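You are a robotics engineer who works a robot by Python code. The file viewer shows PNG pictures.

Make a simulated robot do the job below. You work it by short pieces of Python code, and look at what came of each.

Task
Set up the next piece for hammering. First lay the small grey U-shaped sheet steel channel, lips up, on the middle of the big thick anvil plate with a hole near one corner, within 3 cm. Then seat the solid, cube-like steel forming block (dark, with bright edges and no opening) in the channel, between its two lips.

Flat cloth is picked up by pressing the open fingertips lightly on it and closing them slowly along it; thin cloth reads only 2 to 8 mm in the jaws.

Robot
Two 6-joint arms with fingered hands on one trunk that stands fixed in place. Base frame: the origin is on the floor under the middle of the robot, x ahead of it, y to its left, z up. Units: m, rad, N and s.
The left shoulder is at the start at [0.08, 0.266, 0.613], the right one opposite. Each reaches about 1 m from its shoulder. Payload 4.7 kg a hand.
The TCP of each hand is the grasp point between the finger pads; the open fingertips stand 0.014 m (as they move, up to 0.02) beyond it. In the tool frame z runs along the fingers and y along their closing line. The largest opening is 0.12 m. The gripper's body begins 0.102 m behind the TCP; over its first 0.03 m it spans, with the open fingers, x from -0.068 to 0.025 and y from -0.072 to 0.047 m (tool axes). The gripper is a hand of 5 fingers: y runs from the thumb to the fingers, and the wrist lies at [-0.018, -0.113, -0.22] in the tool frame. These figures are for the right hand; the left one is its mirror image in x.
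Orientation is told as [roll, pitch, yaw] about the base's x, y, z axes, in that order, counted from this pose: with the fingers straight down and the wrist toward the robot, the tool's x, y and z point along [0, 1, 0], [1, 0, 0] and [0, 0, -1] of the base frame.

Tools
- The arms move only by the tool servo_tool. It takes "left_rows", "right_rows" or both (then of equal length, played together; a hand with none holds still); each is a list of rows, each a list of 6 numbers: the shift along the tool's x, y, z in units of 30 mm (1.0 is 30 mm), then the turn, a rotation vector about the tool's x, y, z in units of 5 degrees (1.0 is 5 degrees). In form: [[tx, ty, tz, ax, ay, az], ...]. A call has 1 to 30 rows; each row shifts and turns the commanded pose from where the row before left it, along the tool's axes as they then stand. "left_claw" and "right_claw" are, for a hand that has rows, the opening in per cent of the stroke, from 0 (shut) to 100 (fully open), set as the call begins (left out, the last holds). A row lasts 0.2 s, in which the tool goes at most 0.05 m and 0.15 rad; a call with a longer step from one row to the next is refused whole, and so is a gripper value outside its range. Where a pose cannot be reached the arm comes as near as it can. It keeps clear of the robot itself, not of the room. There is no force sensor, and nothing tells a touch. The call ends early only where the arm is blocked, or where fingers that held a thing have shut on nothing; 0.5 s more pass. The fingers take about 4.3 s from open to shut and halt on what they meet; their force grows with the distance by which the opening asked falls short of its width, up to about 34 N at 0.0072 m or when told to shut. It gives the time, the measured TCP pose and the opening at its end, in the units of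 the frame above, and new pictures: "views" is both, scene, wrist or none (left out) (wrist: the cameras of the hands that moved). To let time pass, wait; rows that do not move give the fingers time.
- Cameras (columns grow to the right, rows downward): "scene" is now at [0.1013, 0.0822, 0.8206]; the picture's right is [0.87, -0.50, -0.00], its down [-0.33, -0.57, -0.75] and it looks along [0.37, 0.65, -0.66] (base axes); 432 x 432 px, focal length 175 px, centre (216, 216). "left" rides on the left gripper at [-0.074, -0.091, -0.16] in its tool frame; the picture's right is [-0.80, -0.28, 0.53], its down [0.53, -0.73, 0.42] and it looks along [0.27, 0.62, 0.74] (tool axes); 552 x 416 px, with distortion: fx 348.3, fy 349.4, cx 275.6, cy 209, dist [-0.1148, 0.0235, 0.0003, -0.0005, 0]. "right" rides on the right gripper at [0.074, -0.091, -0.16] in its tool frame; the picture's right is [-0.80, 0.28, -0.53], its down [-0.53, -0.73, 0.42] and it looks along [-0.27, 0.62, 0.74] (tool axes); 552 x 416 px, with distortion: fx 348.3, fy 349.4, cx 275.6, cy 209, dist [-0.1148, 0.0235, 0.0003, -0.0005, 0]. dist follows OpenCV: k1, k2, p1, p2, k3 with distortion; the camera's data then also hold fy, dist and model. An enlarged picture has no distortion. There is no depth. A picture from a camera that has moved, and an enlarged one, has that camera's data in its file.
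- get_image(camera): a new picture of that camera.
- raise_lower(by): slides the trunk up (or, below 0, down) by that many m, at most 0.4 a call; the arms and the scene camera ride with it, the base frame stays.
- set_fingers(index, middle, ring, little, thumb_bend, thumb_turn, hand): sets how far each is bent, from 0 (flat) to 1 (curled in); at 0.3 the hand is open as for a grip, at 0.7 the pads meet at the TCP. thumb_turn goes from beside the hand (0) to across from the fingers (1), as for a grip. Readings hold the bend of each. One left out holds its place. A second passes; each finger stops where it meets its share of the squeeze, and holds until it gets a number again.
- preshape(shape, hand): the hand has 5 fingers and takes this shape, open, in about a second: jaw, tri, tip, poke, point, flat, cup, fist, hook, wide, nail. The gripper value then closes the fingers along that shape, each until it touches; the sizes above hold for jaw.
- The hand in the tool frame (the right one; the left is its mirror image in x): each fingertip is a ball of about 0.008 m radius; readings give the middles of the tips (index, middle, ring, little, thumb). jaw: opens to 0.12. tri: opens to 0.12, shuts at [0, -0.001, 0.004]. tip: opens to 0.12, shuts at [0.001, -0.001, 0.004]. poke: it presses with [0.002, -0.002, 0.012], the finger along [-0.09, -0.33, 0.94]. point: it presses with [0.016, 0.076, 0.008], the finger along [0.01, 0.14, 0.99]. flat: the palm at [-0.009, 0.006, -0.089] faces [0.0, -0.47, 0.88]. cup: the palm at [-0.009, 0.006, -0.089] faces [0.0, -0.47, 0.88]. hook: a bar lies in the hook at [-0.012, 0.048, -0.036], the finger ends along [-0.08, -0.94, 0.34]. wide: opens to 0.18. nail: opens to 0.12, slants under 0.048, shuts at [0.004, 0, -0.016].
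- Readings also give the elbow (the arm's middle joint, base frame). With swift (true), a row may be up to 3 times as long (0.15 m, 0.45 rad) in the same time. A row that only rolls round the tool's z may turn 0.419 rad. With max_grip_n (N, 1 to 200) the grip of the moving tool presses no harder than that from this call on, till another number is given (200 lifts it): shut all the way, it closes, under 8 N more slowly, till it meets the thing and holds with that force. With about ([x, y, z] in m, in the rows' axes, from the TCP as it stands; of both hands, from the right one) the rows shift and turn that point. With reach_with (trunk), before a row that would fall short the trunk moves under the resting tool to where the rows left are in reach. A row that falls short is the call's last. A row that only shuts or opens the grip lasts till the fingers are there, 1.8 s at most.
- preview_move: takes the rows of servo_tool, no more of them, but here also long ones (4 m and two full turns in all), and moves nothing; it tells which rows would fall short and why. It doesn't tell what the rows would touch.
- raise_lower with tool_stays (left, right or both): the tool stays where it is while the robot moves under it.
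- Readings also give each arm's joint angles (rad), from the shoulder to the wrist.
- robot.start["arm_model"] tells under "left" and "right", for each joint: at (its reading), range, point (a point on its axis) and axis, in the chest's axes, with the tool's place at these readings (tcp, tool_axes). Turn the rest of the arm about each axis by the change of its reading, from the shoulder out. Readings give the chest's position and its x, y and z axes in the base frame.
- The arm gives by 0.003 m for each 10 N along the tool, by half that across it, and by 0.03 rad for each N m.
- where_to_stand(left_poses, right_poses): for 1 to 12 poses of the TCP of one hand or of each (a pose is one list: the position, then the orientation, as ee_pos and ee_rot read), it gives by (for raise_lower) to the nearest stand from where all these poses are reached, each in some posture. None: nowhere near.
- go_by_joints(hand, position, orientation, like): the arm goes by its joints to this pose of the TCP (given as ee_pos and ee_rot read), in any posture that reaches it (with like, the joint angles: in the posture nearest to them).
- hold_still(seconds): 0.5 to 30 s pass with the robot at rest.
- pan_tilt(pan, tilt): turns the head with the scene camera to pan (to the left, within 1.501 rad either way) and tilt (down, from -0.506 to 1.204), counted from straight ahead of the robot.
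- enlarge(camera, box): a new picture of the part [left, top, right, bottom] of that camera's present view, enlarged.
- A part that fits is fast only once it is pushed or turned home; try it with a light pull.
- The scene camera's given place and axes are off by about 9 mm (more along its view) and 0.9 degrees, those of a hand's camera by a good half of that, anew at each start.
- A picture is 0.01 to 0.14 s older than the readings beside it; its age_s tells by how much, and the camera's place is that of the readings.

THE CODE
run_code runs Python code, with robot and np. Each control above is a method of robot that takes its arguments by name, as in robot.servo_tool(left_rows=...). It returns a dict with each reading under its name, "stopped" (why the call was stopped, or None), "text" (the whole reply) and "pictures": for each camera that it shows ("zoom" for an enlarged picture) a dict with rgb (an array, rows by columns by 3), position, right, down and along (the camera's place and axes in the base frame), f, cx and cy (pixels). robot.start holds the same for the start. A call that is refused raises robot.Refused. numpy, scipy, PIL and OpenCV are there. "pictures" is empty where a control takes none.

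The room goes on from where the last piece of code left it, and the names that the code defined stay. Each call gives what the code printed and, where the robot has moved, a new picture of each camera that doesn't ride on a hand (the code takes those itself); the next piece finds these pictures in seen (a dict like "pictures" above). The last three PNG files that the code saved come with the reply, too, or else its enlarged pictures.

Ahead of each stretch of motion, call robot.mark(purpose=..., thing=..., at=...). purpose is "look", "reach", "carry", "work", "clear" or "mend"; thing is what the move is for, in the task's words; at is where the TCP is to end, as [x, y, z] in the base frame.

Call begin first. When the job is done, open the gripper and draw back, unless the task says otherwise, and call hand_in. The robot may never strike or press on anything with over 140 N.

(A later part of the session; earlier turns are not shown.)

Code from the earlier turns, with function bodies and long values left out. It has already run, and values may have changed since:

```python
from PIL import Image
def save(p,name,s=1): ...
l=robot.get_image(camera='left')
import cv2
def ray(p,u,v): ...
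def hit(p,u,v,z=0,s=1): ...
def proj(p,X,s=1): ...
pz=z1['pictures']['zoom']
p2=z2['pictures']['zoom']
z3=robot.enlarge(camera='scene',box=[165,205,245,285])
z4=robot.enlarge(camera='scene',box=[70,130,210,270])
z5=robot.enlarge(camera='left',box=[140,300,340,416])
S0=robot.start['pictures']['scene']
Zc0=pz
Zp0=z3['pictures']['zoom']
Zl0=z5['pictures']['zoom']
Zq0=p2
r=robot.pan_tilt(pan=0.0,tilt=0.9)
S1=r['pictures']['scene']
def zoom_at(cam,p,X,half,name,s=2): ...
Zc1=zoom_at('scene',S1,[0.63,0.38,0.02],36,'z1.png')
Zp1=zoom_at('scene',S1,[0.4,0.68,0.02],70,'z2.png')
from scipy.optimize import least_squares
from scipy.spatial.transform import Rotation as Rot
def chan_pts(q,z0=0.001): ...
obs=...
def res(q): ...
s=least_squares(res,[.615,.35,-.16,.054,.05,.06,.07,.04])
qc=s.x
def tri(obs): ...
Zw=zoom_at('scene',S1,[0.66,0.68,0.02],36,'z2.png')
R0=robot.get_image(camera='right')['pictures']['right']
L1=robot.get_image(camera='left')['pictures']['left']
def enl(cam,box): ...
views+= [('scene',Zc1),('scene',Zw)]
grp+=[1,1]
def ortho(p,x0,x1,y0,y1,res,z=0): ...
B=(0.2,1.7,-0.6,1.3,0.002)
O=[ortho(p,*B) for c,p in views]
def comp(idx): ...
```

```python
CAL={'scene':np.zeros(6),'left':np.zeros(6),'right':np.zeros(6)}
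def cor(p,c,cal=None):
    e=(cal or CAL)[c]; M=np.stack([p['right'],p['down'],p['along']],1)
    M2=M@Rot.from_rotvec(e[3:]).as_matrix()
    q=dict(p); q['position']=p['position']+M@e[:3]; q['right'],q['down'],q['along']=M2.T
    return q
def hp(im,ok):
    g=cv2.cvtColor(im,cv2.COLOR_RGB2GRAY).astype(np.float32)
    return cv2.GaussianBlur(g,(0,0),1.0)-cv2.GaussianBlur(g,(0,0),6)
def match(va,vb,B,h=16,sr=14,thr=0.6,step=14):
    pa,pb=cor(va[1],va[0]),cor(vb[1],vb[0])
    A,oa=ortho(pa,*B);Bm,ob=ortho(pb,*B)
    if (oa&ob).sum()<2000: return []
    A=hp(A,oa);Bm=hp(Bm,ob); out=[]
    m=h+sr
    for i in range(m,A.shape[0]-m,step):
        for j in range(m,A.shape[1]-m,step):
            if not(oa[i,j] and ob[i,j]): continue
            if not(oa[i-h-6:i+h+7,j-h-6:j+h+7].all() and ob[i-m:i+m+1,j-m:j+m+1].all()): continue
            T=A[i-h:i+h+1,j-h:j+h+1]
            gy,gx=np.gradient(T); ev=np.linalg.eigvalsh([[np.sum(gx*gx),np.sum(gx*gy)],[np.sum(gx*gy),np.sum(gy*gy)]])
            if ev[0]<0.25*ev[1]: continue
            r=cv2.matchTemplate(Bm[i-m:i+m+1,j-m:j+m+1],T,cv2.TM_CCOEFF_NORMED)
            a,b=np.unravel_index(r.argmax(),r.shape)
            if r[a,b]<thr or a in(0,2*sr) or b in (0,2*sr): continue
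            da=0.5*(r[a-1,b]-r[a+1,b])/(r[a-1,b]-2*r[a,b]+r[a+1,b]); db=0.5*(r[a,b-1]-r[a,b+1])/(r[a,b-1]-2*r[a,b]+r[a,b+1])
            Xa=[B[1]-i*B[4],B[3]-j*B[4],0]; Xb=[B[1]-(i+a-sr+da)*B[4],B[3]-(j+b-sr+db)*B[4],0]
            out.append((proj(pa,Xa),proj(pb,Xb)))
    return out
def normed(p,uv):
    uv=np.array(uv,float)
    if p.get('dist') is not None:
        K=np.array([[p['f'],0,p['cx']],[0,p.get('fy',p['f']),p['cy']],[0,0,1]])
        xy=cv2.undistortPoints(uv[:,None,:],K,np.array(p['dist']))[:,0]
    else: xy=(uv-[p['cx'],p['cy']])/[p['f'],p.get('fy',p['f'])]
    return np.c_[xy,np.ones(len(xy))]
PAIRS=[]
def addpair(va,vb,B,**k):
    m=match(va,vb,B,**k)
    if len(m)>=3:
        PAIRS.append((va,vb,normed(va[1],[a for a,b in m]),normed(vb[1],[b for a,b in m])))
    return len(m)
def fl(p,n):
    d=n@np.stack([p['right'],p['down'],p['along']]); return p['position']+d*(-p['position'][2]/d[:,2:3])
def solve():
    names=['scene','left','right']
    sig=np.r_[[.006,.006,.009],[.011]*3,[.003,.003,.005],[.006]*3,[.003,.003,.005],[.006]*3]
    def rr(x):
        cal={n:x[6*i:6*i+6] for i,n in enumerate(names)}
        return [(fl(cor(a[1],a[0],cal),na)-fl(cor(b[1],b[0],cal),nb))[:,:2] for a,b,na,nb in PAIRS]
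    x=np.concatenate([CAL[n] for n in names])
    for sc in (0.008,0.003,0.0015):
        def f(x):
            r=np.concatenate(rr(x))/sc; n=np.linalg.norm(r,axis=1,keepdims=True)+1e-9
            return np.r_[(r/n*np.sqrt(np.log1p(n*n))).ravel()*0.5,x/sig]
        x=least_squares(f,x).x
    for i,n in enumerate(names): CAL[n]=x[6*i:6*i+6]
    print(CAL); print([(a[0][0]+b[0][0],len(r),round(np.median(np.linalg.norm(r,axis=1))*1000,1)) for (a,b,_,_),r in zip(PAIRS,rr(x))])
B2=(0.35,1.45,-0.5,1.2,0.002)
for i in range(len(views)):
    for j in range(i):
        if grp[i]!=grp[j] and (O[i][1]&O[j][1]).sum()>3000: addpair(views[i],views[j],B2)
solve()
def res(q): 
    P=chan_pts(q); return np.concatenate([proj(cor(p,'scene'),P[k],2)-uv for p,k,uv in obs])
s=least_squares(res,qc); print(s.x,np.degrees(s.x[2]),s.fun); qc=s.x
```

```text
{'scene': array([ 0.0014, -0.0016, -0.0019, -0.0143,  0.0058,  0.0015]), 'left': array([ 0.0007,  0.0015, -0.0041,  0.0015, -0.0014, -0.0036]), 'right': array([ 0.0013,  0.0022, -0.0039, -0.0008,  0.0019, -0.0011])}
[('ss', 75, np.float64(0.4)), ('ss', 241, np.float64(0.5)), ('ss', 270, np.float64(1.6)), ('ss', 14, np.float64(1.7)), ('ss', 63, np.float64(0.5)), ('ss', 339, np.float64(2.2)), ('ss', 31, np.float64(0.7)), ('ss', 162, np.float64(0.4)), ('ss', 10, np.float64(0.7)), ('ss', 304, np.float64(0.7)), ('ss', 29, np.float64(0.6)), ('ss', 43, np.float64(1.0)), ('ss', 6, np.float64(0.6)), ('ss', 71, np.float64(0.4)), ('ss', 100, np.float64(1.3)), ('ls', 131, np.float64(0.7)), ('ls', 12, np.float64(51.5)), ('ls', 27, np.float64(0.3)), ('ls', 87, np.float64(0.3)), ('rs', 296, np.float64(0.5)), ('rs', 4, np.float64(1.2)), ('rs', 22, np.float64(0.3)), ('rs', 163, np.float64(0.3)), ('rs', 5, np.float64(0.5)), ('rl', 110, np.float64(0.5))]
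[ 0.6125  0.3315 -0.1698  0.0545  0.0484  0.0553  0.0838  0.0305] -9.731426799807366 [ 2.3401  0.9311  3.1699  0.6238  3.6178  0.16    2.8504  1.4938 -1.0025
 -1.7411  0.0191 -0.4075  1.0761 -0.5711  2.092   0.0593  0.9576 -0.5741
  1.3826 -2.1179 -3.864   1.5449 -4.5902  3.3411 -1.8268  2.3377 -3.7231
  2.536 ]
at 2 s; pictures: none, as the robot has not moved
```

```python
def chan_pts(q,z0=0.001):
    x,y,yaw,L,W,L2,ll,a1,a2=q
    a=np.array([np.cos(yaw),np.sin(yaw),0]); b=np.array([-np.sin(yaw),np.cos(yaw),0]); c=np.array([x,y,z0])
    P={}
    for i in(-1,1):
        for j,an in((-1,a1),(1,a2)):
            P[('b',i,j)]=c+a*i*L/2+b*j*W/2
            P[('t',i,j)]=c+a*i*L2/2+b*j*(W/2+ll*np.sin(an))+[0,0,ll*np.cos(an)]
    return P
def res(q): 
    P=chan_pts(q); return np.concatenate([proj(cor(p,'scene'),P[k],2)-uv for p,k,uv in obs])
s=least_squares(res,[.615,.35,-.16,.054,.05,.06,.04,.3,.3]); print(s.x,np.degrees(s.x[[2,7,8]]),s.fun); qc=s.x
print(np.sqrt(np.diag(np.linalg.inv(s.jac.T@s.jac)))*1.5)
for k,v in chan_pts(qc).items(): print(k,v)
def box_pts(q,z0=0):
    x,y,yaw,L,W,h=q
    a=np.array([np.cos(yaw),np.sin(yaw),0]); b=np.array([-np.sin(yaw),np.cos(yaw),0]); c=np.array([x,y,z0])
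    return {(t,i,j):c+a*i*L/2+b*j*W/2+[0,0,h*(t=='t')] for t in 'bt' for i in(-1,1) for j in (-1,1)}
ob=[(Zc1,'scene',('b',-1,-1),(420,420)),(Zc1,'scene',('b',1,-1),(498,356)),(Zc1,'scene',('t',-1,-1),(387,368)),(Zc1,'scene',('t',1,-1),(468,302)),
(Zl0,'left',('b',1,-1),(710,808)),(Zl0,'left',('b',1,1),(470,682)),(Zl0,'left',('t',1,1),(290,683)),(Zl0,'left',('t',1,-1),(545,835))]
s=least_squares(lambda q:np.concatenate([proj(cor(p,c),box_pts(q)[k],2)-uv for p,c,k,uv in ob]),[.67,.39,-.65,.044,.049,.04]); qb=s.x; print(qb,np.degrees(qb[2]),s.fun)
for k,v in box_pts(qb).items(): print(k,v)
c=lambda p:cor(p,'scene')
print(tri([(c(Zp0),(788,285),2),(c(Zw),(424,537),2)]))
for z in (0.012,0.025): print(z,hit(c(Zp0),788,285,z,2),hit(c(Zp0),128,154,z,2),hit(c(Zp0),740,590,z,2),hit(c(Zp0),96,210,z,2))
```

```text
[ 0.612   0.3322 -0.1653  0.0545  0.0484  0.0553  0.0376  0.5475  0.3586] [-9.4691 31.368  20.5451] [ 0.1471  0.5339  0.6568 -0.2315  1.4304 -0.9174  1.0213  0.9039  1.0069
 -0.3588  1.8914  0.302  -0.745   0.8264 -0.1713  1.2807 -1.0808  0.2436
 -0.1923 -1.1523  0.5517 -1.0304 -0.6113  0.2232 -0.6676  1.6221 -2.0345
  2.0987]
[0.0003 0.0002 0.0045 0.0005 0.0005 0.0006 0.0007 0.0116 0.0236]
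('b', -1, -1) [0.5812 0.3129 0.001 ]
('t', -1, -1) [0.5775 0.2936 0.0331]
('b', -1, 1) [0.5891 0.3606 0.001 ]
('t', -1, 1) [0.5908 0.3737 0.0362]
('b', 1, -1) [0.6349 0.3039 0.001 ]
('t', 1, -1) [0.6321 0.2845 0.0331]
('b', 1, 1) [0.6428 0.3516 0.001 ]
('t', 1, 1) [0.6454 0.3646 0.0362]
[ 0.6697  0.3964 -0.6646  0.0436  0.0504  0.0413] -38.07834059802118 [ 0.4441  0.6407  0.1087  0.4439  1.8106  2.1467  1.9338  2.8185  1.2949
  4.1718 -0.7073 -0.9046  1.054   0.199  -3.4992 -3.8417]
('b', -1, -1) [0.637 0.39  0.   ]
('b', -1, 1) [0.6681 0.4297 0.    ]
('b', 1, -1) [0.6713 0.3632 0.    ]
('b', 1, 1) [0.7024 0.4028 0.    ]
('t', -1, -1) [0.637  0.39   0.0413]
('t', -1, 1) [0.6681 0.4297 0.0413]
('t', 1, -1) [0.6713 0.3632 0.0413]
('t', 1, 1) [0.7024 0.4028 0.0413]
(array([0.607 , 0.6678, 0.0021]), [array([ 0.4801, -0.7897]), array([0.1871, 1.0341])])
0.012 [0.6004 0.6605 0.012 ] [0.3096 0.9602 0.012 ] [0.4583 0.5035 0.012 ] [0.2749 0.9231 0.012 ]
0.025 [0.5924 0.6512 0.025 ] [0.3063 0.9461 0.025 ] [0.4526 0.4967 0.025 ] [0.2722 0.9096 0.025 ]
at 2 s; pictures: none, as the robot has not moved
```

```python
RT0=np.array([[0,1,0],[1,0,0],[0,0,-1.]]).T
def Rof(rpy): return Rot.from_euler('xyz',rpy).as_matrix()@RT0
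ST=r
def cur(): return np.array(ST['left_ee_pos']),Rof(ST['left_ee_rot'])
def rows_from(poses,start=None):
    p,R=start or cur(); rows=[]
    for p2,R2 in poses:
        rows.append(list(np.r_[R.T@(p2-p)/0.03,np.degrees(Rot.from_matrix(R.T@R2).as_rotvec())/5])); p,R=p2,R2
    return [[float(v) for v in row] for row in rows]
from math import comb
def path(ctrl,rpy,n,start=None,ease=0.7,rot_span=(0,1)):
    p,R=start or cur(); C=[p]+[np.array(c,float) for c in ctrl]; R2=Rof(rpy); rv=Rot.from_matrix(R.T@R2).as_rotvec(); out=[]; m=len(C)-1
    for k in range(1,n+1):
        t=k/n; t=(1-ease)*t+ease*(3*t*t-2*t**3)
        tr=np.clip((t-rot_span[0])/(rot_span[1]-rot_span[0]),0,1)
        out.append((sum(comb(m,i)*t**i*(1-t)**(m-i)*C[i] for i in range(m+1)),R@Rot.from_rotvec(rv*tr).as_matrix()))
    return out
def show(r):
    print({k:r[k] for k in r if k in('t','stopped','chest position') or k.startswith('left_')})
def go(poses,**k):
    global ST
    ST=robot.servo_tool(left_rows=rows_from(poses),**k); show(ST); return ST
d=np.radians
seq=[([.604,.33,.11],80.5),([.604,.33,.033],80.5),([.58,.38,.16],90),([.34,.70,.12],134),([.34,.70,.05],134),([.34,.70,.14],134),([.67,.396,.12],52),([.67,.396,.03],52),([.6,.45,.15],50),([.34,.70,.12],44),([.34,.70,.045],44)]
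print(robot.preview_move(left_rows=rows_from([(np.array(p),Rof([0,0,d(y)])) for p,y in seq]))['text'])
```

```text
left hand would fall short: row 1, 2, 3, 4, 5, 6, 7 (row 1: the arm would meet the robot's body; short by 0.062 m and 0.611 rad; another posture of the arm reaches the last pose; with reach_with the robot looks for a place from which the rows are in reach)
left fingertips at the last pose, as now bent (base frame): [[0.394, 0.743, 0.044], [0.381, 0.758, 0.043], [0.367, 0.773, 0.048], [0.353, 0.784, 0.07], [0.291, 0.653, 0.044]]
at 2 s; pictures: scene
```

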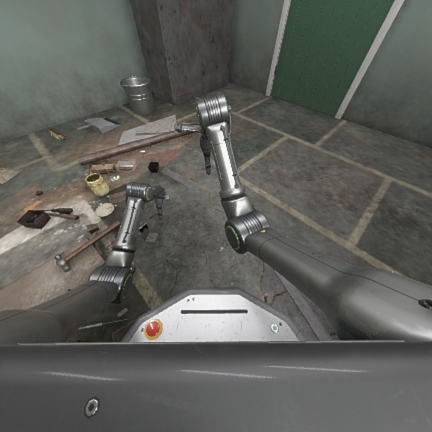

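```python
AM=robot.start['arm_model']['left']
def fk(q,chest=None):
    T=np.eye(4); pts=[]
    for i in range(7):
        p=np.array(AM['point'][i]); pts.append(T[:3,:3]@p+T[:3,3])
        a=np.array(AM['axis'][i])
        if not a.any(): continue
        R=Rot.from_rotvec(a/np.linalg.norm(a)*(q[i]-AM['at'][i])).as_matrix(); M=np.eye(4); M[:3,:3]=R; M[:3,3]=p-R@p; T=T@M
    C=np.array(ST['chest axes']).T; c=np.array(ST['chest position']) if chest is None else chest
    return c+C@(T[:3,:3]@AM['tcp']+T[:3,3]), C@T[:3,:3]@np.array(AM['tool_axes']).T, [c+C@p for p in pts]
def ik(p,R,q0=None,dz=0):
    q0=np.array(ST['left_joint angles']) if q0 is None else q0
    ch=np.array(ST['chest position'])+[0,0,dz]; idx=[0,1,3,4,5,6]; rg=np.array(AM['range'])[idx]
    def full(x): q=np.zeros(7); q[idx]=x; return q
    def f(x):
        a,b,_=fk(full(x),ch); return np.r_[a-p,0.2*Rot.from_matrix(b.T@R).as_rotvec()]
    s=least_squares(f,np.clip(q0[idx],rg[:,0]+1e-3,rg[:,1]-1e-3),bounds=(rg[:,0],rg[:,1])); q=full(s.x)
    return q,np.linalg.norm(s.fun),fk(q,ch)[2]
for dz in (0,0.1,0.2):
    q=None
    for p,y in seq:
        q,e,pts=ik(np.array(p),Rof([0,0,d(y)]),q,dz); print(dz,p,y,q.round(2),round(e,3),pts[3].round(2))
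print(robot.where_to_stand(left_poses=[[*p,0,0,d(y)] for p,y in seq])['text'])
for p,y in seq: print(p,y,robot.where_to_stand(left_poses=[[*p,0,0,d(y)]])['text'],'|',robot.preview_move(left_rows=rows_from([(np.array(p),Rof([0,0,d(y)]))]))['text'].split('\n')[0])
```

```text
0 [0.604, 0.33, 0.11] 80.5 [ 0.38  0.01  0.    1.64 -0.65 -1.88  1.27] 0.0 [0.26 0.26 0.22]
0 [0.604, 0.33, 0.033] 80.5 [ 0.34 -0.    0.    1.46 -0.64 -1.7   1.39] 0.0 [0.24 0.25 0.22]
0 [0.58, 0.38, 0.16] 90 [ 0.36  0.1   0.    1.78 -0.65 -2.01  1.3 ] 0.017 [0.26 0.29 0.22]
0 [0.34, 0.7, 0.12] 134 [-0.09  0.95  0.    1.71  0.5  -2.01  2.32] 0.008 [0.07 0.61 0.36]
0 [0.34, 0.7, 0.05] 134 [-0.05  0.8   0.    1.55  0.31 -1.93  2.23] 0.0 [0.08 0.57 0.31]
0 [0.34, 0.7, 0.14] 134 [-0.11  1.01  0.    1.75  0.58 -2.01  2.36] 0.011 [0.07 0.63 0.38]
0 [0.67, 0.396, 0.12] 52 [ 0.4   0.23  0.    1.59 -0.29 -1.6   0.92] 0.0 [0.28 0.35 0.24]
0 [0.67, 0.396, 0.03] 52 [ 0.36  0.19  0.    1.38 -0.33 -1.36  0.99] 0.0 [0.26 0.33 0.23]
0 [0.6, 0.45, 0.15] 50 [ 0.26  0.39  0.    1.85 -0.12 -1.71  0.89] 0.0 [0.22 0.42 0.24]
0 [0.34, 0.7, 0.12] 44 [-0.54  1.19  0.    1.9   0.42 -0.89  1.28] 0.0 [-0.05  0.65  0.47]
0 [0.34, 0.7, 0.045] 44 [-0.45  0.97  0.    1.74  0.34 -0.84  1.1 ] 0.0 [-0.06  0.61  0.39]
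0.1 [0.604, 0.33, 0.11] 80.5 [ 0.34 -0.    0.    1.39 -0.63 -1.64  1.43] 0.0 [0.24 0.25 0.32]
0.1 [0.604, 0.33, 0.033] 80.5 [ 0.35 -0.    0.    1.13 -0.64 -1.45  1.58] 0.0 [0.25 0.25 0.32]
0.1 [0.58, 0.38, 0.16] 90 [ 0.33  0.09  0.    1.55 -0.57 -1.86  1.47] 0.0 [0.24 0.29 0.32]
0.1 [0.34, 0.7, 0.12] 134 [-0.04  0.76  0.    1.47  0.25 -1.87  2.21] 0.0 [0.09 0.56 0.4 ]
0.1 [0.34, 0.7, 0.05] 134 [ 0.01  0.66  0.    1.26  0.15 -1.7   2.18] 0.0 [0.11 0.53 0.37]
0.1 [0.34, 0.7, 0.14] 134 [-0.05  0.79  0.    1.52  0.29 -1.91  2.22] 0.0 [0.08 0.57 0.41]
0.1 [0.67, 0.396, 0.12] 52 [ 0.36  0.19  0.    1.35 -0.34 -1.34  1.  ] 0.0 [0.26 0.33 0.33]
0.1 [0.67, 0.396, 0.03] 52 [ 0.39  0.16  0.    1.03 -0.41 -1.07  1.13] 0.0 [0.27 0.32 0.33]
0.1 [0.6, 0.45, 0.15] 50 [ 0.2   0.31  0.    1.64 -0.2  -1.43  0.92] 0.0 [0.19 0.39 0.32]
0.1 [0.34, 0.7, 0.12] 44 [-0.42  0.91  0.    1.68  0.32 -0.81  1.05] 0.0 [-0.05  0.6   0.47]
0.1 [0.34, 0.7, 0.045] 44 [-0.34  0.76  0.    1.46  0.26 -0.68  0.93] 0.0 [-0.04  0.56  0.41]
0.2 [0.604, 0.33, 0.11] 80.5 [ 0.37 -0.    0.    1.04 -0.64 -1.39  1.63] 0.0 [0.25 0.25 0.42]
0.2 [0.604, 0.33, 0.033] 80.5 [ 0.51  0.01  0.    0.54 -0.68 -1.11  1.88] 0.0 [0.31 0.25 0.45]
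0.2 [0.58, 0.38, 0.16] 90 [ 0.32  0.07  0.    1.26 -0.56 -1.61  1.63] 0.0 [0.24 0.29 0.42]
0.2 [0.34, 0.7, 0.12] 134 [ 0.03  0.62  0.    1.14  0.11 -1.61  2.17] 0.0 [0.12 0.51 0.46]
0.2 [0.34, 0.7, 0.05] 134 [ 0.14  0.55  0.    0.8   0.03 -1.37  2.17] 0.0 [0.16 0.48 0.45]
0.2 [0.34, 0.7, 0.14] 134 [ 0.02  0.64  0.    1.22  0.13 -1.67  2.17] 0.0 [0.11 0.52 0.47]
0.2 [0.67, 0.396, 0.12] 52 [ 0.4   0.16  0.    0.99 -0.42 -1.04  1.15] 0.0 [0.27 0.32 0.43]
0.2 [0.67, 0.396, 0.03] 52 [ 0.66  0.15  0.    0.17 -0.72 -0.57  1.6 ] 0.002 [0.37 0.29 0.5 ]
0.2 [0.6, 0.45, 0.15] 50 [ 0.84  0.24  0.    0.03 -0.4  -0.87  1.22] 0.103 [0.43 0.32 0.56]
0.2 [0.34, 0.7, 0.12] 44 [ 0.25  0.76  0.    0.03  1.99 -0.7  -1.09] 0.109 [0.2  0.55 0.52]
0.2 [0.34, 0.7, 0.045] 44 [ 0.22  0.64  0.    0.03  2.26 -0.42 -1.38] 0.065 [0.2  0.51 0.48]
by: 0.1
[0.604, 0.33, 0.11] 80.5 by: 0.1 | left hand would fall short: row 1 (row 1: the arm would meet the robot's body; short by 0.062 m and 0.611 rad; the last pose is in reach with the trunk moved by 0.1 m; with reach_with the robot looks for a place from which the rows are in reach)
[0.604, 0.33, 0.033] 80.5 by: 0.1 | left hand would fall short: row 1 (row 1: the arm would meet the robot's body; short by 0.086 m and 0.75 rad; the last pose is in reach with the trunk moved by 0.1 m; with reach_with the robot looks for a place from which the rows are in reach)
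[0.58, 0.38, 0.16] 90 by: 0.1 | left hand would fall short: row 1 (row 1: joint 5 at its end (1 is at the shoulder); short by 0.018 m and 0.14 rad; the last pose is in reach with the trunk moved by 0.05 m; with reach_with the robot looks for a place from which the rows are in reach)
[0.34, 0.7, 0.12] 134 by: 0.1 | left hand would fall short: row 1 (row 1: joint 5 at its end (1 is at the shoulder); short by 0.158 m and 0.628 rad; the last pose is in reach with the trunk moved by 0.05 m; with reach_with the robot looks for a place from which the rows are in reach)
[0.34, 0.7, 0.05] 134 by: 0.0 | every row is in reach
[0.34, 0.7, 0.14] 134 by: 0.1 | left hand would fall short: row 1 (row 1: joint 5 at its end (1 is at the shoulder); short by 0.182 m and 0.733 rad; the last pose is in reach with the trunk moved by 0.05 m; with reach_with the robot looks for a place from which the rows are in reach)
[0.67, 0.396, 0.12] 52 by: 0.0 | every row is in reach
[0.67, 0.396, 0.03] 52 by: 0.0 | every row is in reach
[0.6, 0.45, 0.15] 50 by: 0.0 | every row is in reach
[0.34, 0.7, 0.12] 44 by: 0.0 | every row is in reach
[0.34, 0.7, 0.045] 44 by: 0.0 | every row is in reach
at 2 s; pictures: scene
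```

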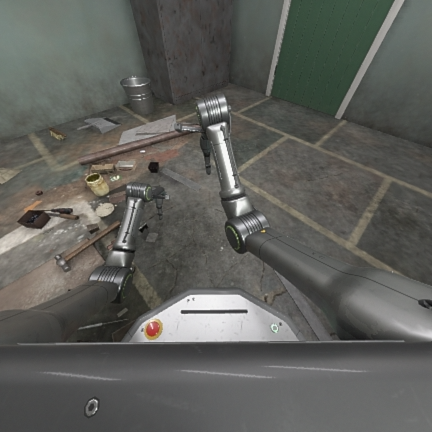

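```python
robot.mark(purpose='reach',thing='U-shaped sheet steel channel',at=[0.604,0.330,0.033])
ST=robot.raise_lower(by=0.1); show(ST)
ST=robot.preshape(shape='tri',hand='left'); show(ST)
P=path([[.62,.315,.2],[.604,.330,.10]],[0,0,d(80.5)],16)
print(robot.preview_move(left_rows=rows_from(P))['text'])
```

```text
{'stopped': None, 't': 3.6, 'left_ee_pos': [0.7287, 0.2667, 0.2086], 'left_ee_rot': [-0.002, 0.004, 0.001], 'left_finger_gap': 0.1197, 'left_shape': 'jaw', 'left_bend': [0.3, 0.3, 0.3, 0.3, 0.3, 0.97], 'left_fingertips': [[-0.0071, 0.0679, 0.0043], [0.0124, 0.0677, 0.0053], [0.0325, 0.0694, 0.0], [0.0513, 0.0665, -0.0217], [-0.0003, -0.0692, 0.0044]], 'left_joint angles': [0.464, 0.166, 0.0, 1.485, 0.112, -1.286, 0.126], 'left_elbow': [0.298, 0.3182, 0.3476], 'chest position': [0.0041, 0.0009, 0.7106]}
{'stopped': None, 't': 4.5, 'left_ee_pos': [0.73, 0.2656, 0.2094], 'left_ee_rot': [-0.002, 0.002, 0.001], 'left_finger_gap': 0.1186, 'left_shape': 'tri', 'left_bend': [0.31, 0.3, 0.93, 0.94, 0.31, 0.97], 'left_fingertips': [[-0.0101, 0.0679, 0.0043], [0.0102, 0.0682, 0.0052], [0.0307, -0.0063, -0.061], [0.0432, -0.0111, -0.0692], [-0.0008, -0.0691, 0.0019]], 'left_joint angles': [0.464, 0.166, 0.0, 1.487, 0.11, -1.286, 0.127], 'left_elbow': [0.298, 0.3182, 0.3476], 'chest position': [0.0041, 0.0009, 0.7106]}
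left hand would fall short: row 9, 10, 11, 12, 13 (row 9: the arm would meet the robot's body; short by 0.004 m and 0.035 rad; another posture of the arm reaches the last pose; with reach_with the robot looks for a place from which the rows are in reach)
left fingertips at the last pose, as now bent (base frame): [[0.623, 0.396, 0.098], [0.604, 0.399, 0.096], [0.57, 0.329, 0.162], [0.558, 0.327, 0.17], [0.591, 0.263, 0.099]]
at 5 s; pictures: scene
```

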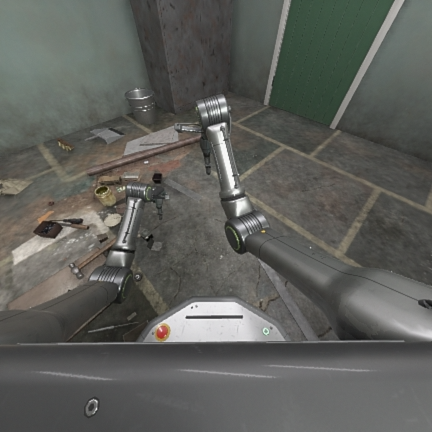

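```python
def pv(P,start=None): return robot.preview_move(left_rows=rows_from(P,start))['text'].split('\n')[0]
q=None
for p,R in P:
    q,e,pts=ik(p,R,q); print(p,q.round(3),pts[3].round(3))
def ori(yaw,ax=0,ay=0):
    R=Rof([0,0,d(yaw)])@Rot.from_rotvec([d(ax),0,0]).as_matrix()@Rot.from_rotvec([0,d(ay),0]).as_matrix()
    return Rot.from_matrix(R@RT0.T).as_euler('xyz')
for ax,ay in [(0,0),(5,0),(10,0),(-5,0),(0,10),(0,-10),(0,20),(0,-20)]:
    P=path([[.70,.34,.17],[.604,.330,.10]],ori(80.5,ax,ay),16); P+=path([[.604,.33,.033]],ori(80.5,ax,ay),5,start=P[-1])
    q,e,pts=ik(*P[-1]); print(ax,ay,q.round(3),pts[3].round(3),pv(P))
```

```text
[0.7242 0.2682 0.2088] [ 0.455  0.158  0.     1.49   0.082 -1.289  0.163] [0.296 0.317 0.346]
[0.7156 0.2721 0.2077] [ 0.435  0.149  0.     1.523  0.037 -1.308  0.216] [0.287 0.314 0.341]
[0.7048 0.277  0.2058] [ 0.41   0.136  0.     1.559 -0.02  -1.331  0.284] [0.277 0.31  0.335]
[0.6926 0.2826 0.2029] [ 0.384  0.12   0.     1.594 -0.087 -1.357  0.362] [0.267 0.305 0.329]
[0.6798 0.2886 0.1986] [ 0.359  0.101  0.     1.623 -0.161 -1.384  0.447] [0.256 0.298 0.324]
[0.667  0.2948 0.193 ] [ 0.335  0.081  0.     1.643 -0.239 -1.411  0.539] [0.246 0.291 0.319]
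[0.6548 0.3007 0.1859] [ 0.316  0.06   0.     1.652 -0.318 -1.437  0.637] [0.237 0.283 0.315]
[0.6435 0.3064 0.1774] [ 0.301  0.04   0.     1.648 -0.393 -1.463  0.739] [0.231 0.276 0.312]
[0.6336 0.3116 0.1675] [ 0.291  0.023  0.     1.631 -0.46  -1.489  0.845] [0.226 0.269 0.31 ]
[0.6252 0.3161 0.1567] [ 0.287  0.01   0.     1.603 -0.518 -1.514  0.954] [0.224 0.263 0.31 ]
[0.6184 0.3201 0.1453] [ 0.289 -0.     0.     1.566 -0.564 -1.539  1.062] [0.224 0.259 0.31 ]
[0.6131 0.3233 0.1338] [ 0.295 -0.006  0.     1.522 -0.597 -1.562  1.165] [0.227 0.256 0.311]
[0.6092 0.3259 0.1228] [ 0.304 -0.009  0.     1.475 -0.619 -1.583  1.26 ] [0.23  0.255 0.312]
[0.6066 0.3278 0.1131] [ 0.315 -0.009  0.     1.43  -0.63  -1.6    1.343] [0.235 0.254 0.314]
[0.6049 0.3292 0.1053] [ 0.325 -0.009  0.     1.392 -0.636 -1.612  1.408] [0.239 0.254 0.315]
[0.604 0.33  0.1  ] [ 0.333 -0.008  0.     1.365 -0.637 -1.62   1.451] [0.242 0.254 0.316]
0 0 [ 0.349 -0.006  0.     1.134 -0.638 -1.45   1.582] [0.248 0.254 0.319] every row is in reach
5 0 [ 0.349  0.028  0.     1.162 -0.517 -1.465  1.546] [0.249 0.268 0.32 ] every row is in reach
10 0 [ 0.35   0.063  0.     1.178 -0.394 -1.479  1.517] [0.251 0.283 0.321] every row is in reach
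-5 0 [ 0.353 -0.036  0.     1.095 -0.758 -1.435  1.628] [0.248 0.24  0.32 ] every row is in reach
0 10 [ 0.463  0.007  0.     0.958 -0.616 -1.547  1.536] [0.292 0.252 0.341] every row is in reach
0 -10 [ 0.251 -0.018  0.     1.254 -0.661 -1.317  1.654] [0.209 0.253 0.304] left hand would fall short: row 12, 13, 14, 15, 16, 17, 18, 19, 20, 21 (row 12: the arm would meet the robot's body; short by 0.015 m and 0.105 rad; the last pose is in reach with the trunk moved by 0.05 m; with reach_with the robot looks for a place from which the rows are in reach)
0 20 [ 0.608  0.021  0.     0.684 -0.584 -1.587  1.524] [0.345 0.247 0.376] every row is in reach
0 -20 [ 0.165 -0.028  0.     1.326 -0.693 -1.157  1.752] [0.173 0.252 0.295] left hand would fall short: row 10, 11, 12, 13, 14, 15, 16, 17, 18, 19, 20, 21 (row 10: the arm would meet the robot's body; short by 0.004 m and 0.035 rad; the last pose is in reach with the trunk moved by 0.05 m; with reach_with the robot looks for a place from which the rows are in reach)
at 5 s; pictures: scene
```

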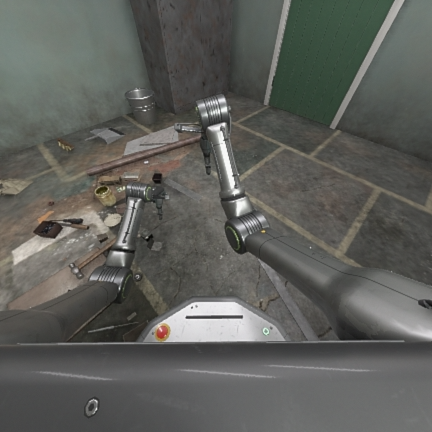

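```python
P=path([[.70,.34,.16],[.6035,.329,.09]],ori(80.5),16)
print(pv(P))
r=go(P,left_claw=80,views='wrist'); L2=r['pictures']['left']; save(L2,'l.png',2)
Zl2=zoom_at('left',L2,[0.63,0.36,0.02],120,'z1.png')
```

```text
every row is in reach
{'stopped': None, 't': 9.0, 'left_ee_pos': [0.6028, 0.3308, 0.0901], 'left_ee_rot': [-0.004, 0.0, 1.403], 'left_finger_gap': 0.0958, 'left_shape': 'tri', 'left_bend': [0.38, 0.38, 0.95, 0.96, 0.38, 0.98], 'left_fingertips': [[-0.0105, 0.056, 0.0049], [0.0099, 0.0563, 0.0057], [0.0289, -0.0075, -0.0663], [0.0427, -0.01, -0.0726], [0.0003, -0.0577, 0.004]], 'left_joint angles': [0.323, -0.009, 0.0, 1.358, -0.641, -1.597, 1.463], 'left_elbow': [0.2344, 0.2514, 0.3156], 'chest position': [0.0039, 0.0008, 0.7106]}
at 9 s; pictures: scene, l.png, z1.png
```

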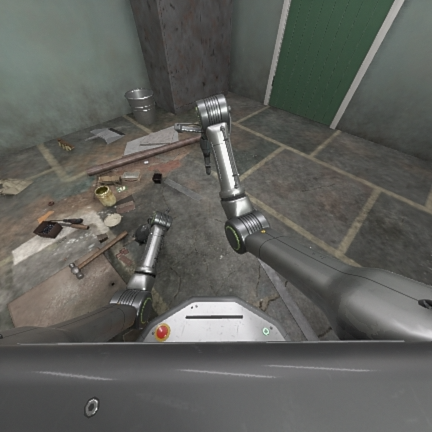

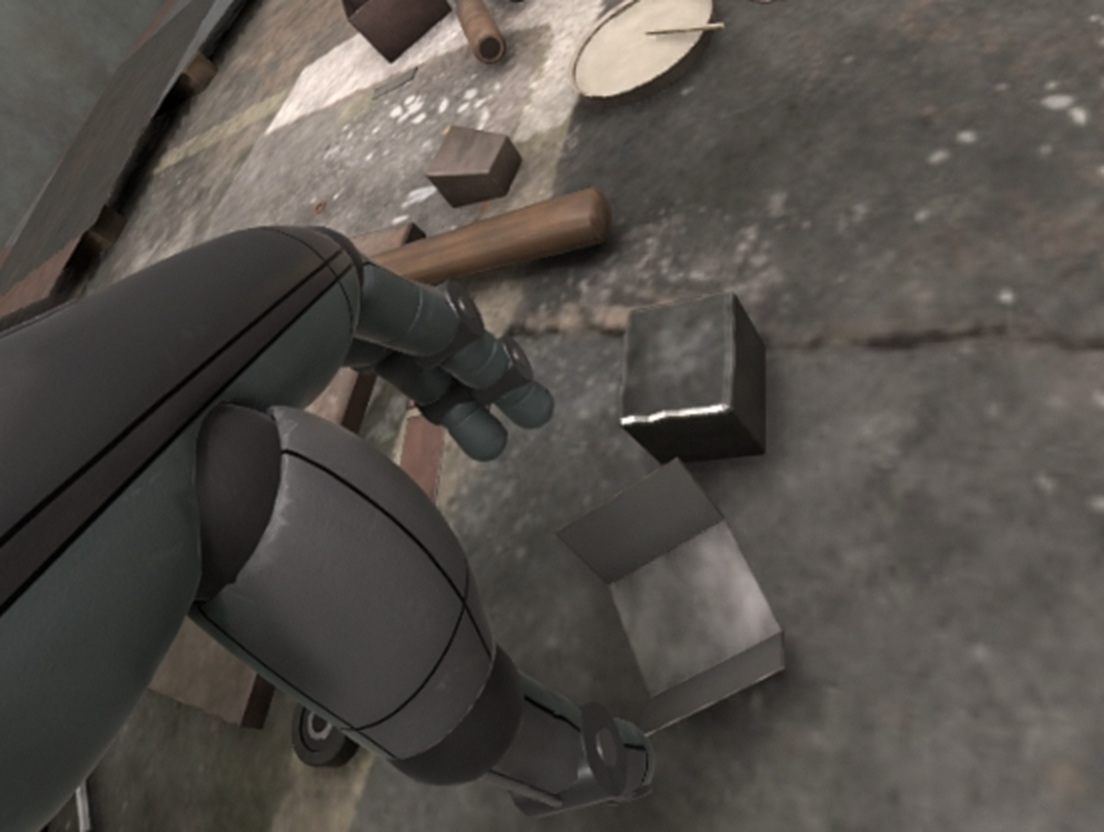

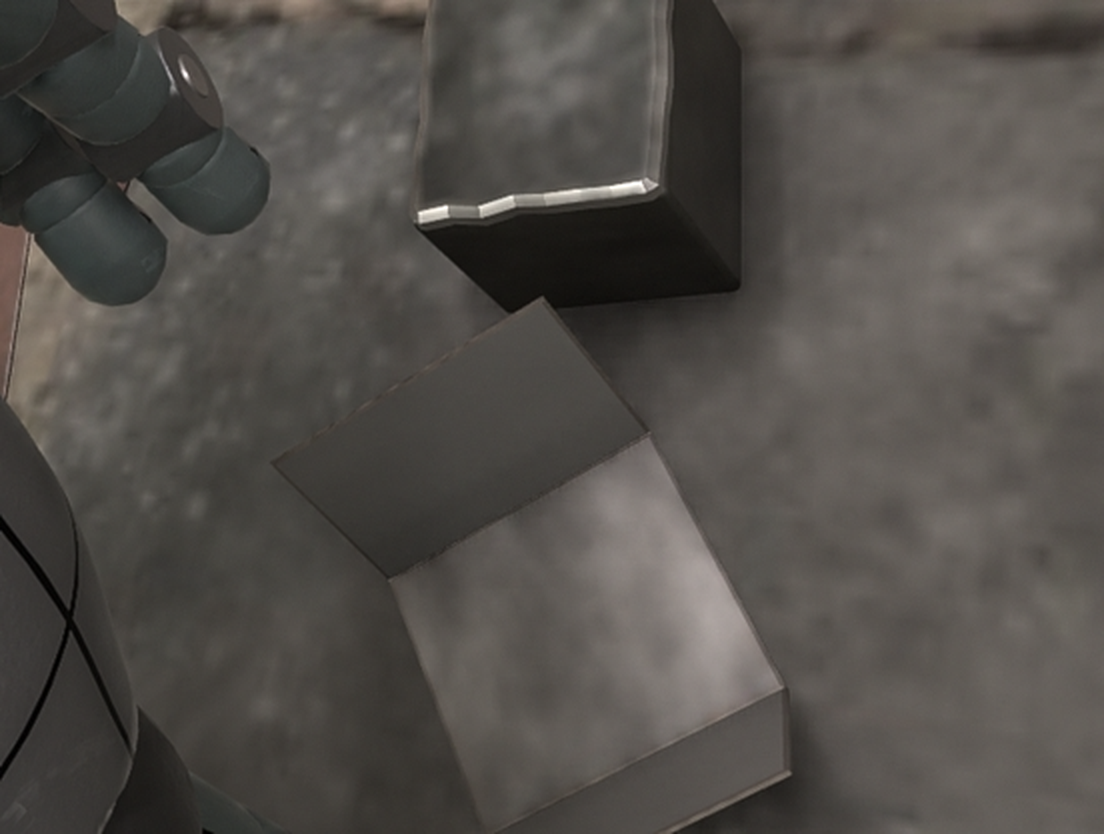

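```python
S2=seen['scene']
Zp2=zoom_at('scene',S2,[0.33,0.62,0.02],66,'z2.png')
for v in (views[0],views[2],views[5],views[6],views[10],views[11],views[12]): print(addpair(('left',L2),v,(0.4,1.0,0.1,0.9,0.0015)),end=' ')
for v in (views[1],views[2]): print(addpair(('scene',Zp2),v,B2),end=' ')
solve()
oc=[(p,'scene',k,uv) for p,k,uv in obs]+[(Zl2,'left',('t',-1,1),(272,462)),(Zl2,'left',('t',1,1),(542,297)),(Zl2,'left',('b',1,1),(650,434)),(Zl2,'left',('b',-1,1),(390,579)),(Zl2,'left',('b',1,-1),(786,687)),(Zl2,'left',('t',1,-1),(790,774)),(L2,'left',('b',-1,-1),(651,697))]
s=least_squares(lambda q:np.concatenate([proj(cor(p,c),chan_pts(q)[k],2)-uv for p,c,k,uv in oc]),qc); qc=s.x; print(qc,np.degrees(qc[[2,7,8]]),s.fun.round(1))
ob2=ob+[(Zl2,'left',('b',1,-1),(742,289)),(Zl2,'left',('t',-1,-1),(412,218)),(Zl2,'left',('t',1,-1),(662,188)),(Zl2,'left',('b',1,1),(742,50)),(L2,'left',('t',1,1),(735,291)),(L2,'left',('t',-1,1),(628,308))]
s=least_squares(lambda q:np.concatenate([proj(cor(p,c),box_pts(q)[k],2)-uv for p,c,k,uv in ob2]),qb); qb=s.x; print(qb,np.degrees(qb[2]),s.fun.round(1))
p_,R_=cur()
for t in ST['left_fingertips'][:2]: print(proj(cor(Zl2,'left'),p_+R_@t,2),proj(Zl2,p_+R_@t,2))
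print(tri([(cor(Zp0,'scene'),(788,285),2),(cor(Zw,'scene'),(424,537),2),(cor(L2,'left'),(412,221),2)]))
print(hit(cor(L2,'left'),263,728,0,2),hit(cor(L2,'left'),241,726,0.02,2))
```

```text
37 83 63 77 40 55 3 71 91 {'scene': array([ 0.0014, -0.0014, -0.0018, -0.0146,  0.0071,  0.0028]), 'left': array([ 0.0026,  0.0007, -0.0046,  0.0017, -0.0027, -0.0009]), 'right': array([ 0.0022,  0.0034, -0.0036, -0.0018,  0.0024,  0.0004])}
[('ss', 75, np.float64(0.4)), ('ss', 241, np.float64(0.4)), ('ss', 270, np.float64(1.6)), ('ss', 14, np.float64(1.7)), ('ss', 63, np.float64(0.4)), ('ss', 339, np.float64(2.2)), ('ss', 31, np.float64(0.7)), ('ss', 162, np.float64(0.3)), ('ss', 10, np.float64(0.6)), ('ss', 304, np.float64(0.7)), ('ss', 29, np.float64(0.5)), ('ss', 43, np.float64(1.1)), ('ss', 6, np.float64(0.6)), ('ss', 71, np.float64(0.4)), ('ss', 100, np.float64(1.3)), ('ls', 131, np.float64(0.7)), ('ls', 12, np.float64(52.7)), ('ls', 27, np.float64(0.4)), ('ls', 87, np.float64(0.3)), ('rs', 296, np.float64(0.5)), ('rs', 4, np.float64(1.1)), ('rs', 22, np.float64(0.3)), ('rs', 163, np.float64(0.3)), ('rs', 5, np.float64(0.6)), ('rl', 110, np.float64(0.4)), ('ls', 37, np.float64(0.5)), ('ls', 83, np.float64(0.6)), ('ls', 63, np.float64(0.4)), ('ls', 77, np.float64(0.7)), ('ls', 40, np.float64(0.7)), ('ls', 55, np.float64(0.5)), ('ll', 3, np.float64(0.6)), ('ss', 71, np.float64(0.5)), ('ss', 91, np.float64(0.4))]
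[ 0.6119  0.3309 -0.1654  0.0552  0.0485  0.0553  0.0379  0.5433  0.3585] [-9.474  31.1274 20.5394] [-0.8  0.9  1.1 -0.6  2.3 -1.   0.5  1.6  1.5 -0.3  2.3  0.1 -1.   1.8
  0.   0.7 -0.4 -0.4  0.  -0.3  0.2 -1.  -1.1  0.1 -0.5  1.2 -1.6  1.8
  0.  -0.6  0.5  0.8 -0.2 -0.7  1.3  0.4 -1.7  0.1  0.1 -0.2 -0.1  0.1]
[ 0.6695  0.3953 -0.666   0.0445  0.0505  0.0416] -38.15695597769169 [-1.1  1.9  0.3  0.3 -0.   3.   1.9  2.2  1.5  3.5 -0.5 -1.7 -0.7 -0.5
 -5.3 -4.2 -2.6  1.3  1.1  1.5  0.2  0.2  0.6  0.1 -0.6  0.3  3.3  5. ]
[230.1574 177.5911] [242.4427 179.176 ]
[128.7524 248.1905] [138.6544 251.1631]
(array([0.6009, 0.6577, 0.0139]), [array([ 1.5249, -0.9751]), array([-2.2536,  0.5923]), array([0.2894, 1.3691])])
[0.3818 0.4178 0.    ] [0.3886 0.4124 0.02  ]
at 9 s; pictures: z2.png
```

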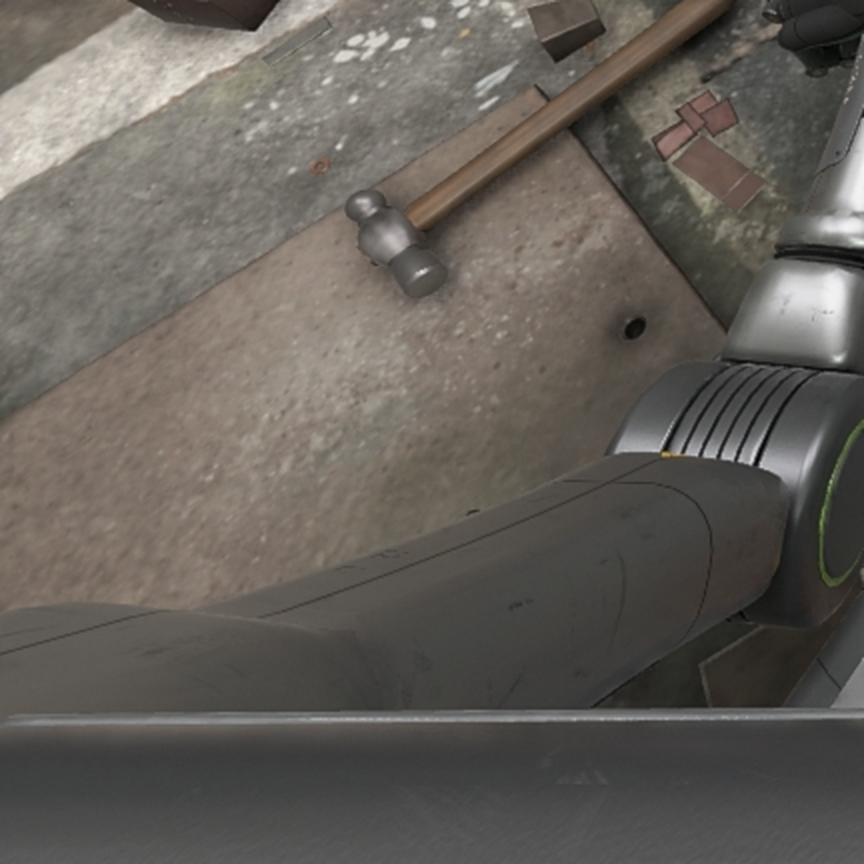

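```python
op=[(Zp0,'scene',('t',1,-1),(788,285)),(Zw,'scene',('t',1,-1),(424,537)),(L2,'left',('t',1,-1),(412,221)),(Zp2,'scene',('t',1,-1),(533,84)),(Zp0,'scene',('t',1,1),(128,154)),(L2,'left',('b',-1,-1),(263,728)),(L2,'left',('t',-1,-1),(241,726))]
s=least_squares(lambda q:np.concatenate([proj(cor(p,c),box_pts(q)[k],2)-uv for p,c,k,uv in op]),[.345,.688,d(46),.32,.42,.015]); qp=s.x; print(qp,np.degrees(qp[2]),s.fun.round(1))
P=path([[.6043,.3275,.07],[.6043,.3278,.028]],ori(80.5),6)
print(pv(P))
r=go(P,views='wrist'); L3=r['pictures']['left']; save(L3,'l.png',2)
```

```text
[0.3402 0.6868 0.7998 0.3301 0.4163 0.0112] 45.82356781114387 [  3.8  -2.7  -0.5  -3.5   5.8  -1.3   0.9  -1.5  -2.1  12.1 -10.1  -2.3
  -5.4  -2.8]
every row is in reach
{'stopped': None, 't': 10.8, 'left_ee_pos': [0.6032, 0.3282, 0.0301], 'left_ee_rot': [0.002, 0.001, 1.405], 'left_finger_gap': 0.0958, 'left_shape': 'tri', 'left_bend': [0.38, 0.38, 0.95, 0.96, 0.38, 0.98], 'left_fingertips': [[-0.0105, 0.056, 0.0049], [0.0099, 0.0563, 0.0057], [0.0289, -0.0075, -0.0663], [0.0427, -0.01, -0.0726], [0.0003, -0.0577, 0.004]], 'left_joint angles': [0.346, -0.01, 0.0, 1.143, -0.644, -1.45, 1.581], 'left_elbow': [0.2467, 0.2501, 0.319], 'chest position': [0.0039, 0.0008, 0.7106]}
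at 11 s; pictures: scene, l.png
```

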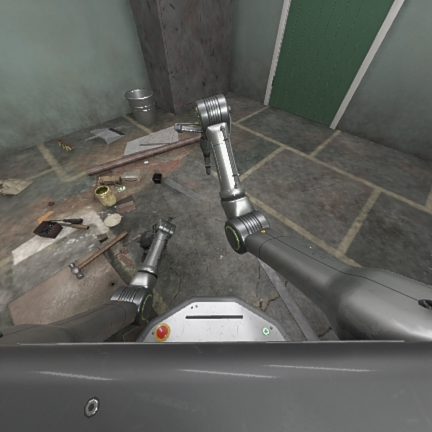

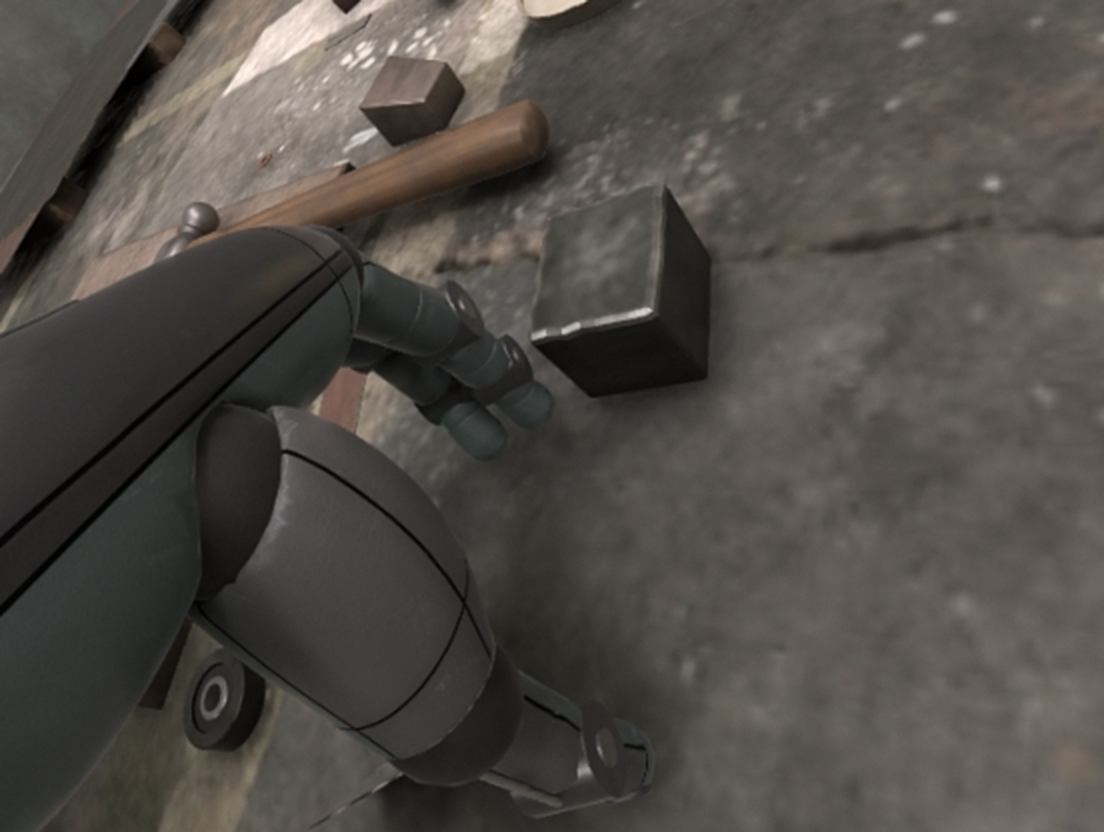

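```python
S3=seen['scene']
Zs=zoom_at('scene',S3,[0.55,0.32,0.02],40,'z1.png')
Zl3=enl('left',[90,280,270,416]); save(Zl3,'z2.png',2)
for z in (0,0.035): print(hit(cor(L3,'left'),310,828,z,2),hit(cor(L3,'left'),400,778,z,2))
```

```text
[0.4652 0.3201 0.    ] [0.5102 0.3149 0.    ]
[0.5014 0.3021 0.035 ] [0.5382 0.2979 0.035 ]
at 11 s; pictures: z1.png, z2.png
```

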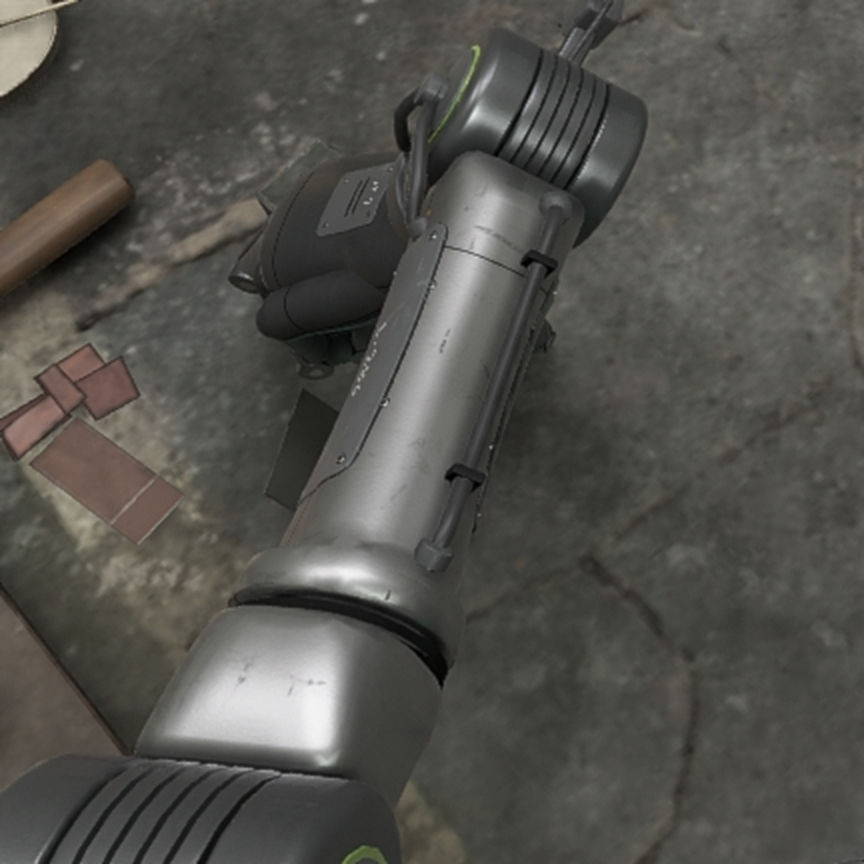

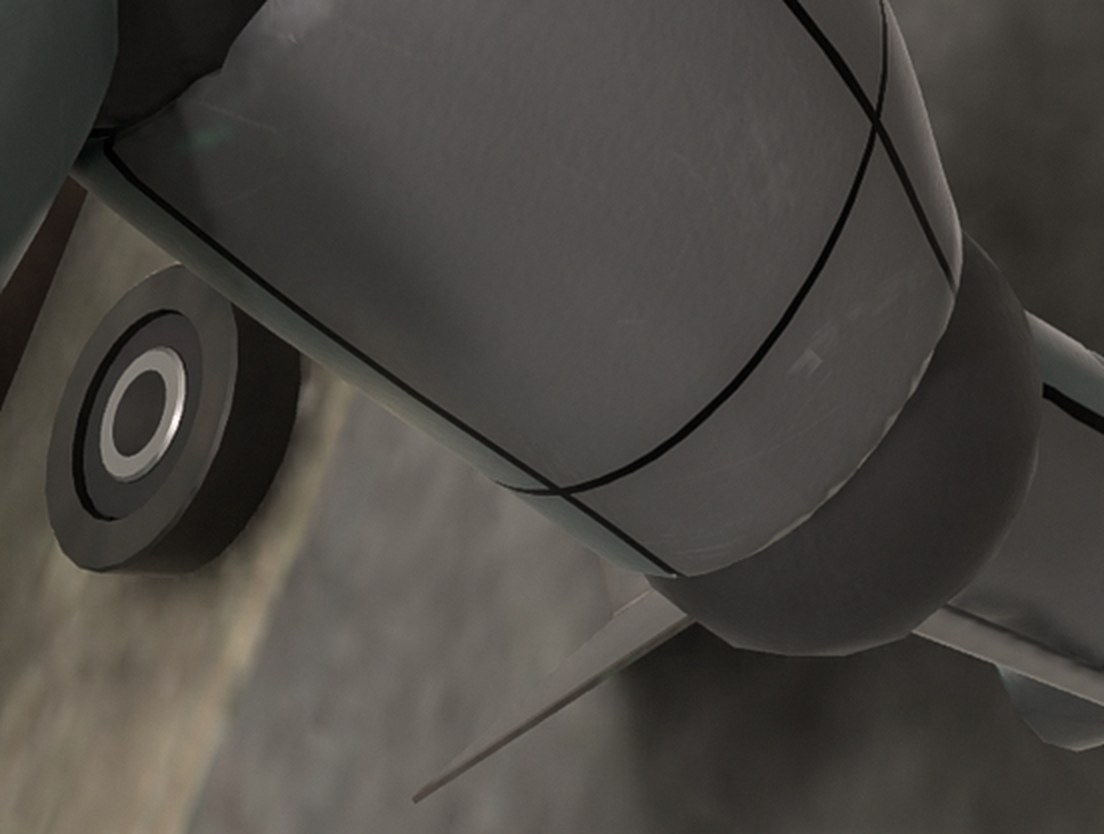

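```python
o3=[(Zs,'scene',('t',1,1),(303,388)),(Zs,'scene',('t',-1,1),(263,493)),(Zl3,'left',('t',-1,-1),(415,802))]
s=least_squares(lambda q:np.concatenate([proj(cor(p,c),chan_pts(np.r_[q,qc[3:]])[k],2)-uv for p,c,k,uv in o3]),[.53,.34,-.16]); qc2=np.r_[s.x,qc[3:]]; print(s.x,np.degrees(s.x[2]),s.fun.round(1))
from PIL import ImageDraw
def overlay(p,c,PP,name,s=2):
    im=Image.fromarray(p['rgb']); im=im.resize((im.width*s,im.height*s),Image.LANCZOS); D=ImageDraw.Draw(im)
    for P,col,ch in PP:
        for k1 in P:
            for k2 in P:
                if k1<k2 and sum(a!=b for a,b in zip(k1,k2))==1 and not(ch and k1[0]=='t'==k2[0] and k1[2]!=k2[2]):
                    D.line([tuple(proj(cor(p,c),P[k1],s)),tuple(proj(cor(p,c),P[k2],s))],fill=col)
    im.save(name)
PP=[(chan_pts(qc),'red',1),(chan_pts(qc2),'lime',1),(box_pts(qb),'cyan',0)]
L3b=robot.get_image(camera='left')['pictures']['left']
overlay(Zs,'scene',PP,'z1.png'); overlay(L3b,'left',PP,'l.png')
print(ST['text'])
```

```text
[ 0.5294  0.345  -0.0532] -3.0473566603154545 [-3.  -1.4  3.1 -0.7 -0.6  0. ]
t: 10.8
left_ee_pos: [0.6032, 0.3282, 0.0301]
left_ee_rot: [0.002, 0.001, 1.405]
left_finger_gap: 0.0958
left_shape: tri
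left_bend: [0.38, 0.38, 0.95, 0.96, 0.38, 0.98]
left_fingertips: [[-0.0105, 0.056, 0.0049], [0.0099, 0.0563, 0.0057], [0.0289, -0.0075, -0.0663], [0.0427, -0.01, -0.0726], [0.0003, -0.0577, 0.004]]
left_joint angles: [0.346, -0.01, 0.0, 1.143, -0.644, -1.45, 1.581]
left_elbow: [0.2467, 0.2501, 0.319]
right_ee_pos: [0.7353, 0.0216, 0.4853]
right_ee_rot: [-0.002, 0.0, 0.002]
right_finger_gap: 0.1198
right_shape: jaw
right_bend: [0.3, 0.3, 0.3, 0.3, 0.3, 0.97]
right_fingertips: [[0.0068, 0.0681, 0.0047], [-0.0129, 0.0681, 0.0048], [-0.0322, 0.0698, 0.0001], [-0.0512, 0.0669, -0.0219], [0.0001, -0.0688, 0.0033]]
right_joint angles: [0.972, -0.274, 0.0, 1.522, -0.323, -1.817, 0.274]
right_elbow: [0.4025, -0.0919, 0.4823]
left joints allow a turn about the tool's z of: [0.0, -1.047]
trunk travel left (down, up): [-0.187, 0.753]
chest position: [0.0039, 0.0008, 0.7106]
chest axes: [[1.0, 0.0, -0.0049], [0.0, 1.0, -0.001], [0.0049, 0.001, 1.0]]
head pan, tilt: [0.0, 0.901]
at 11 s; pictures: z1.png, l.png
```

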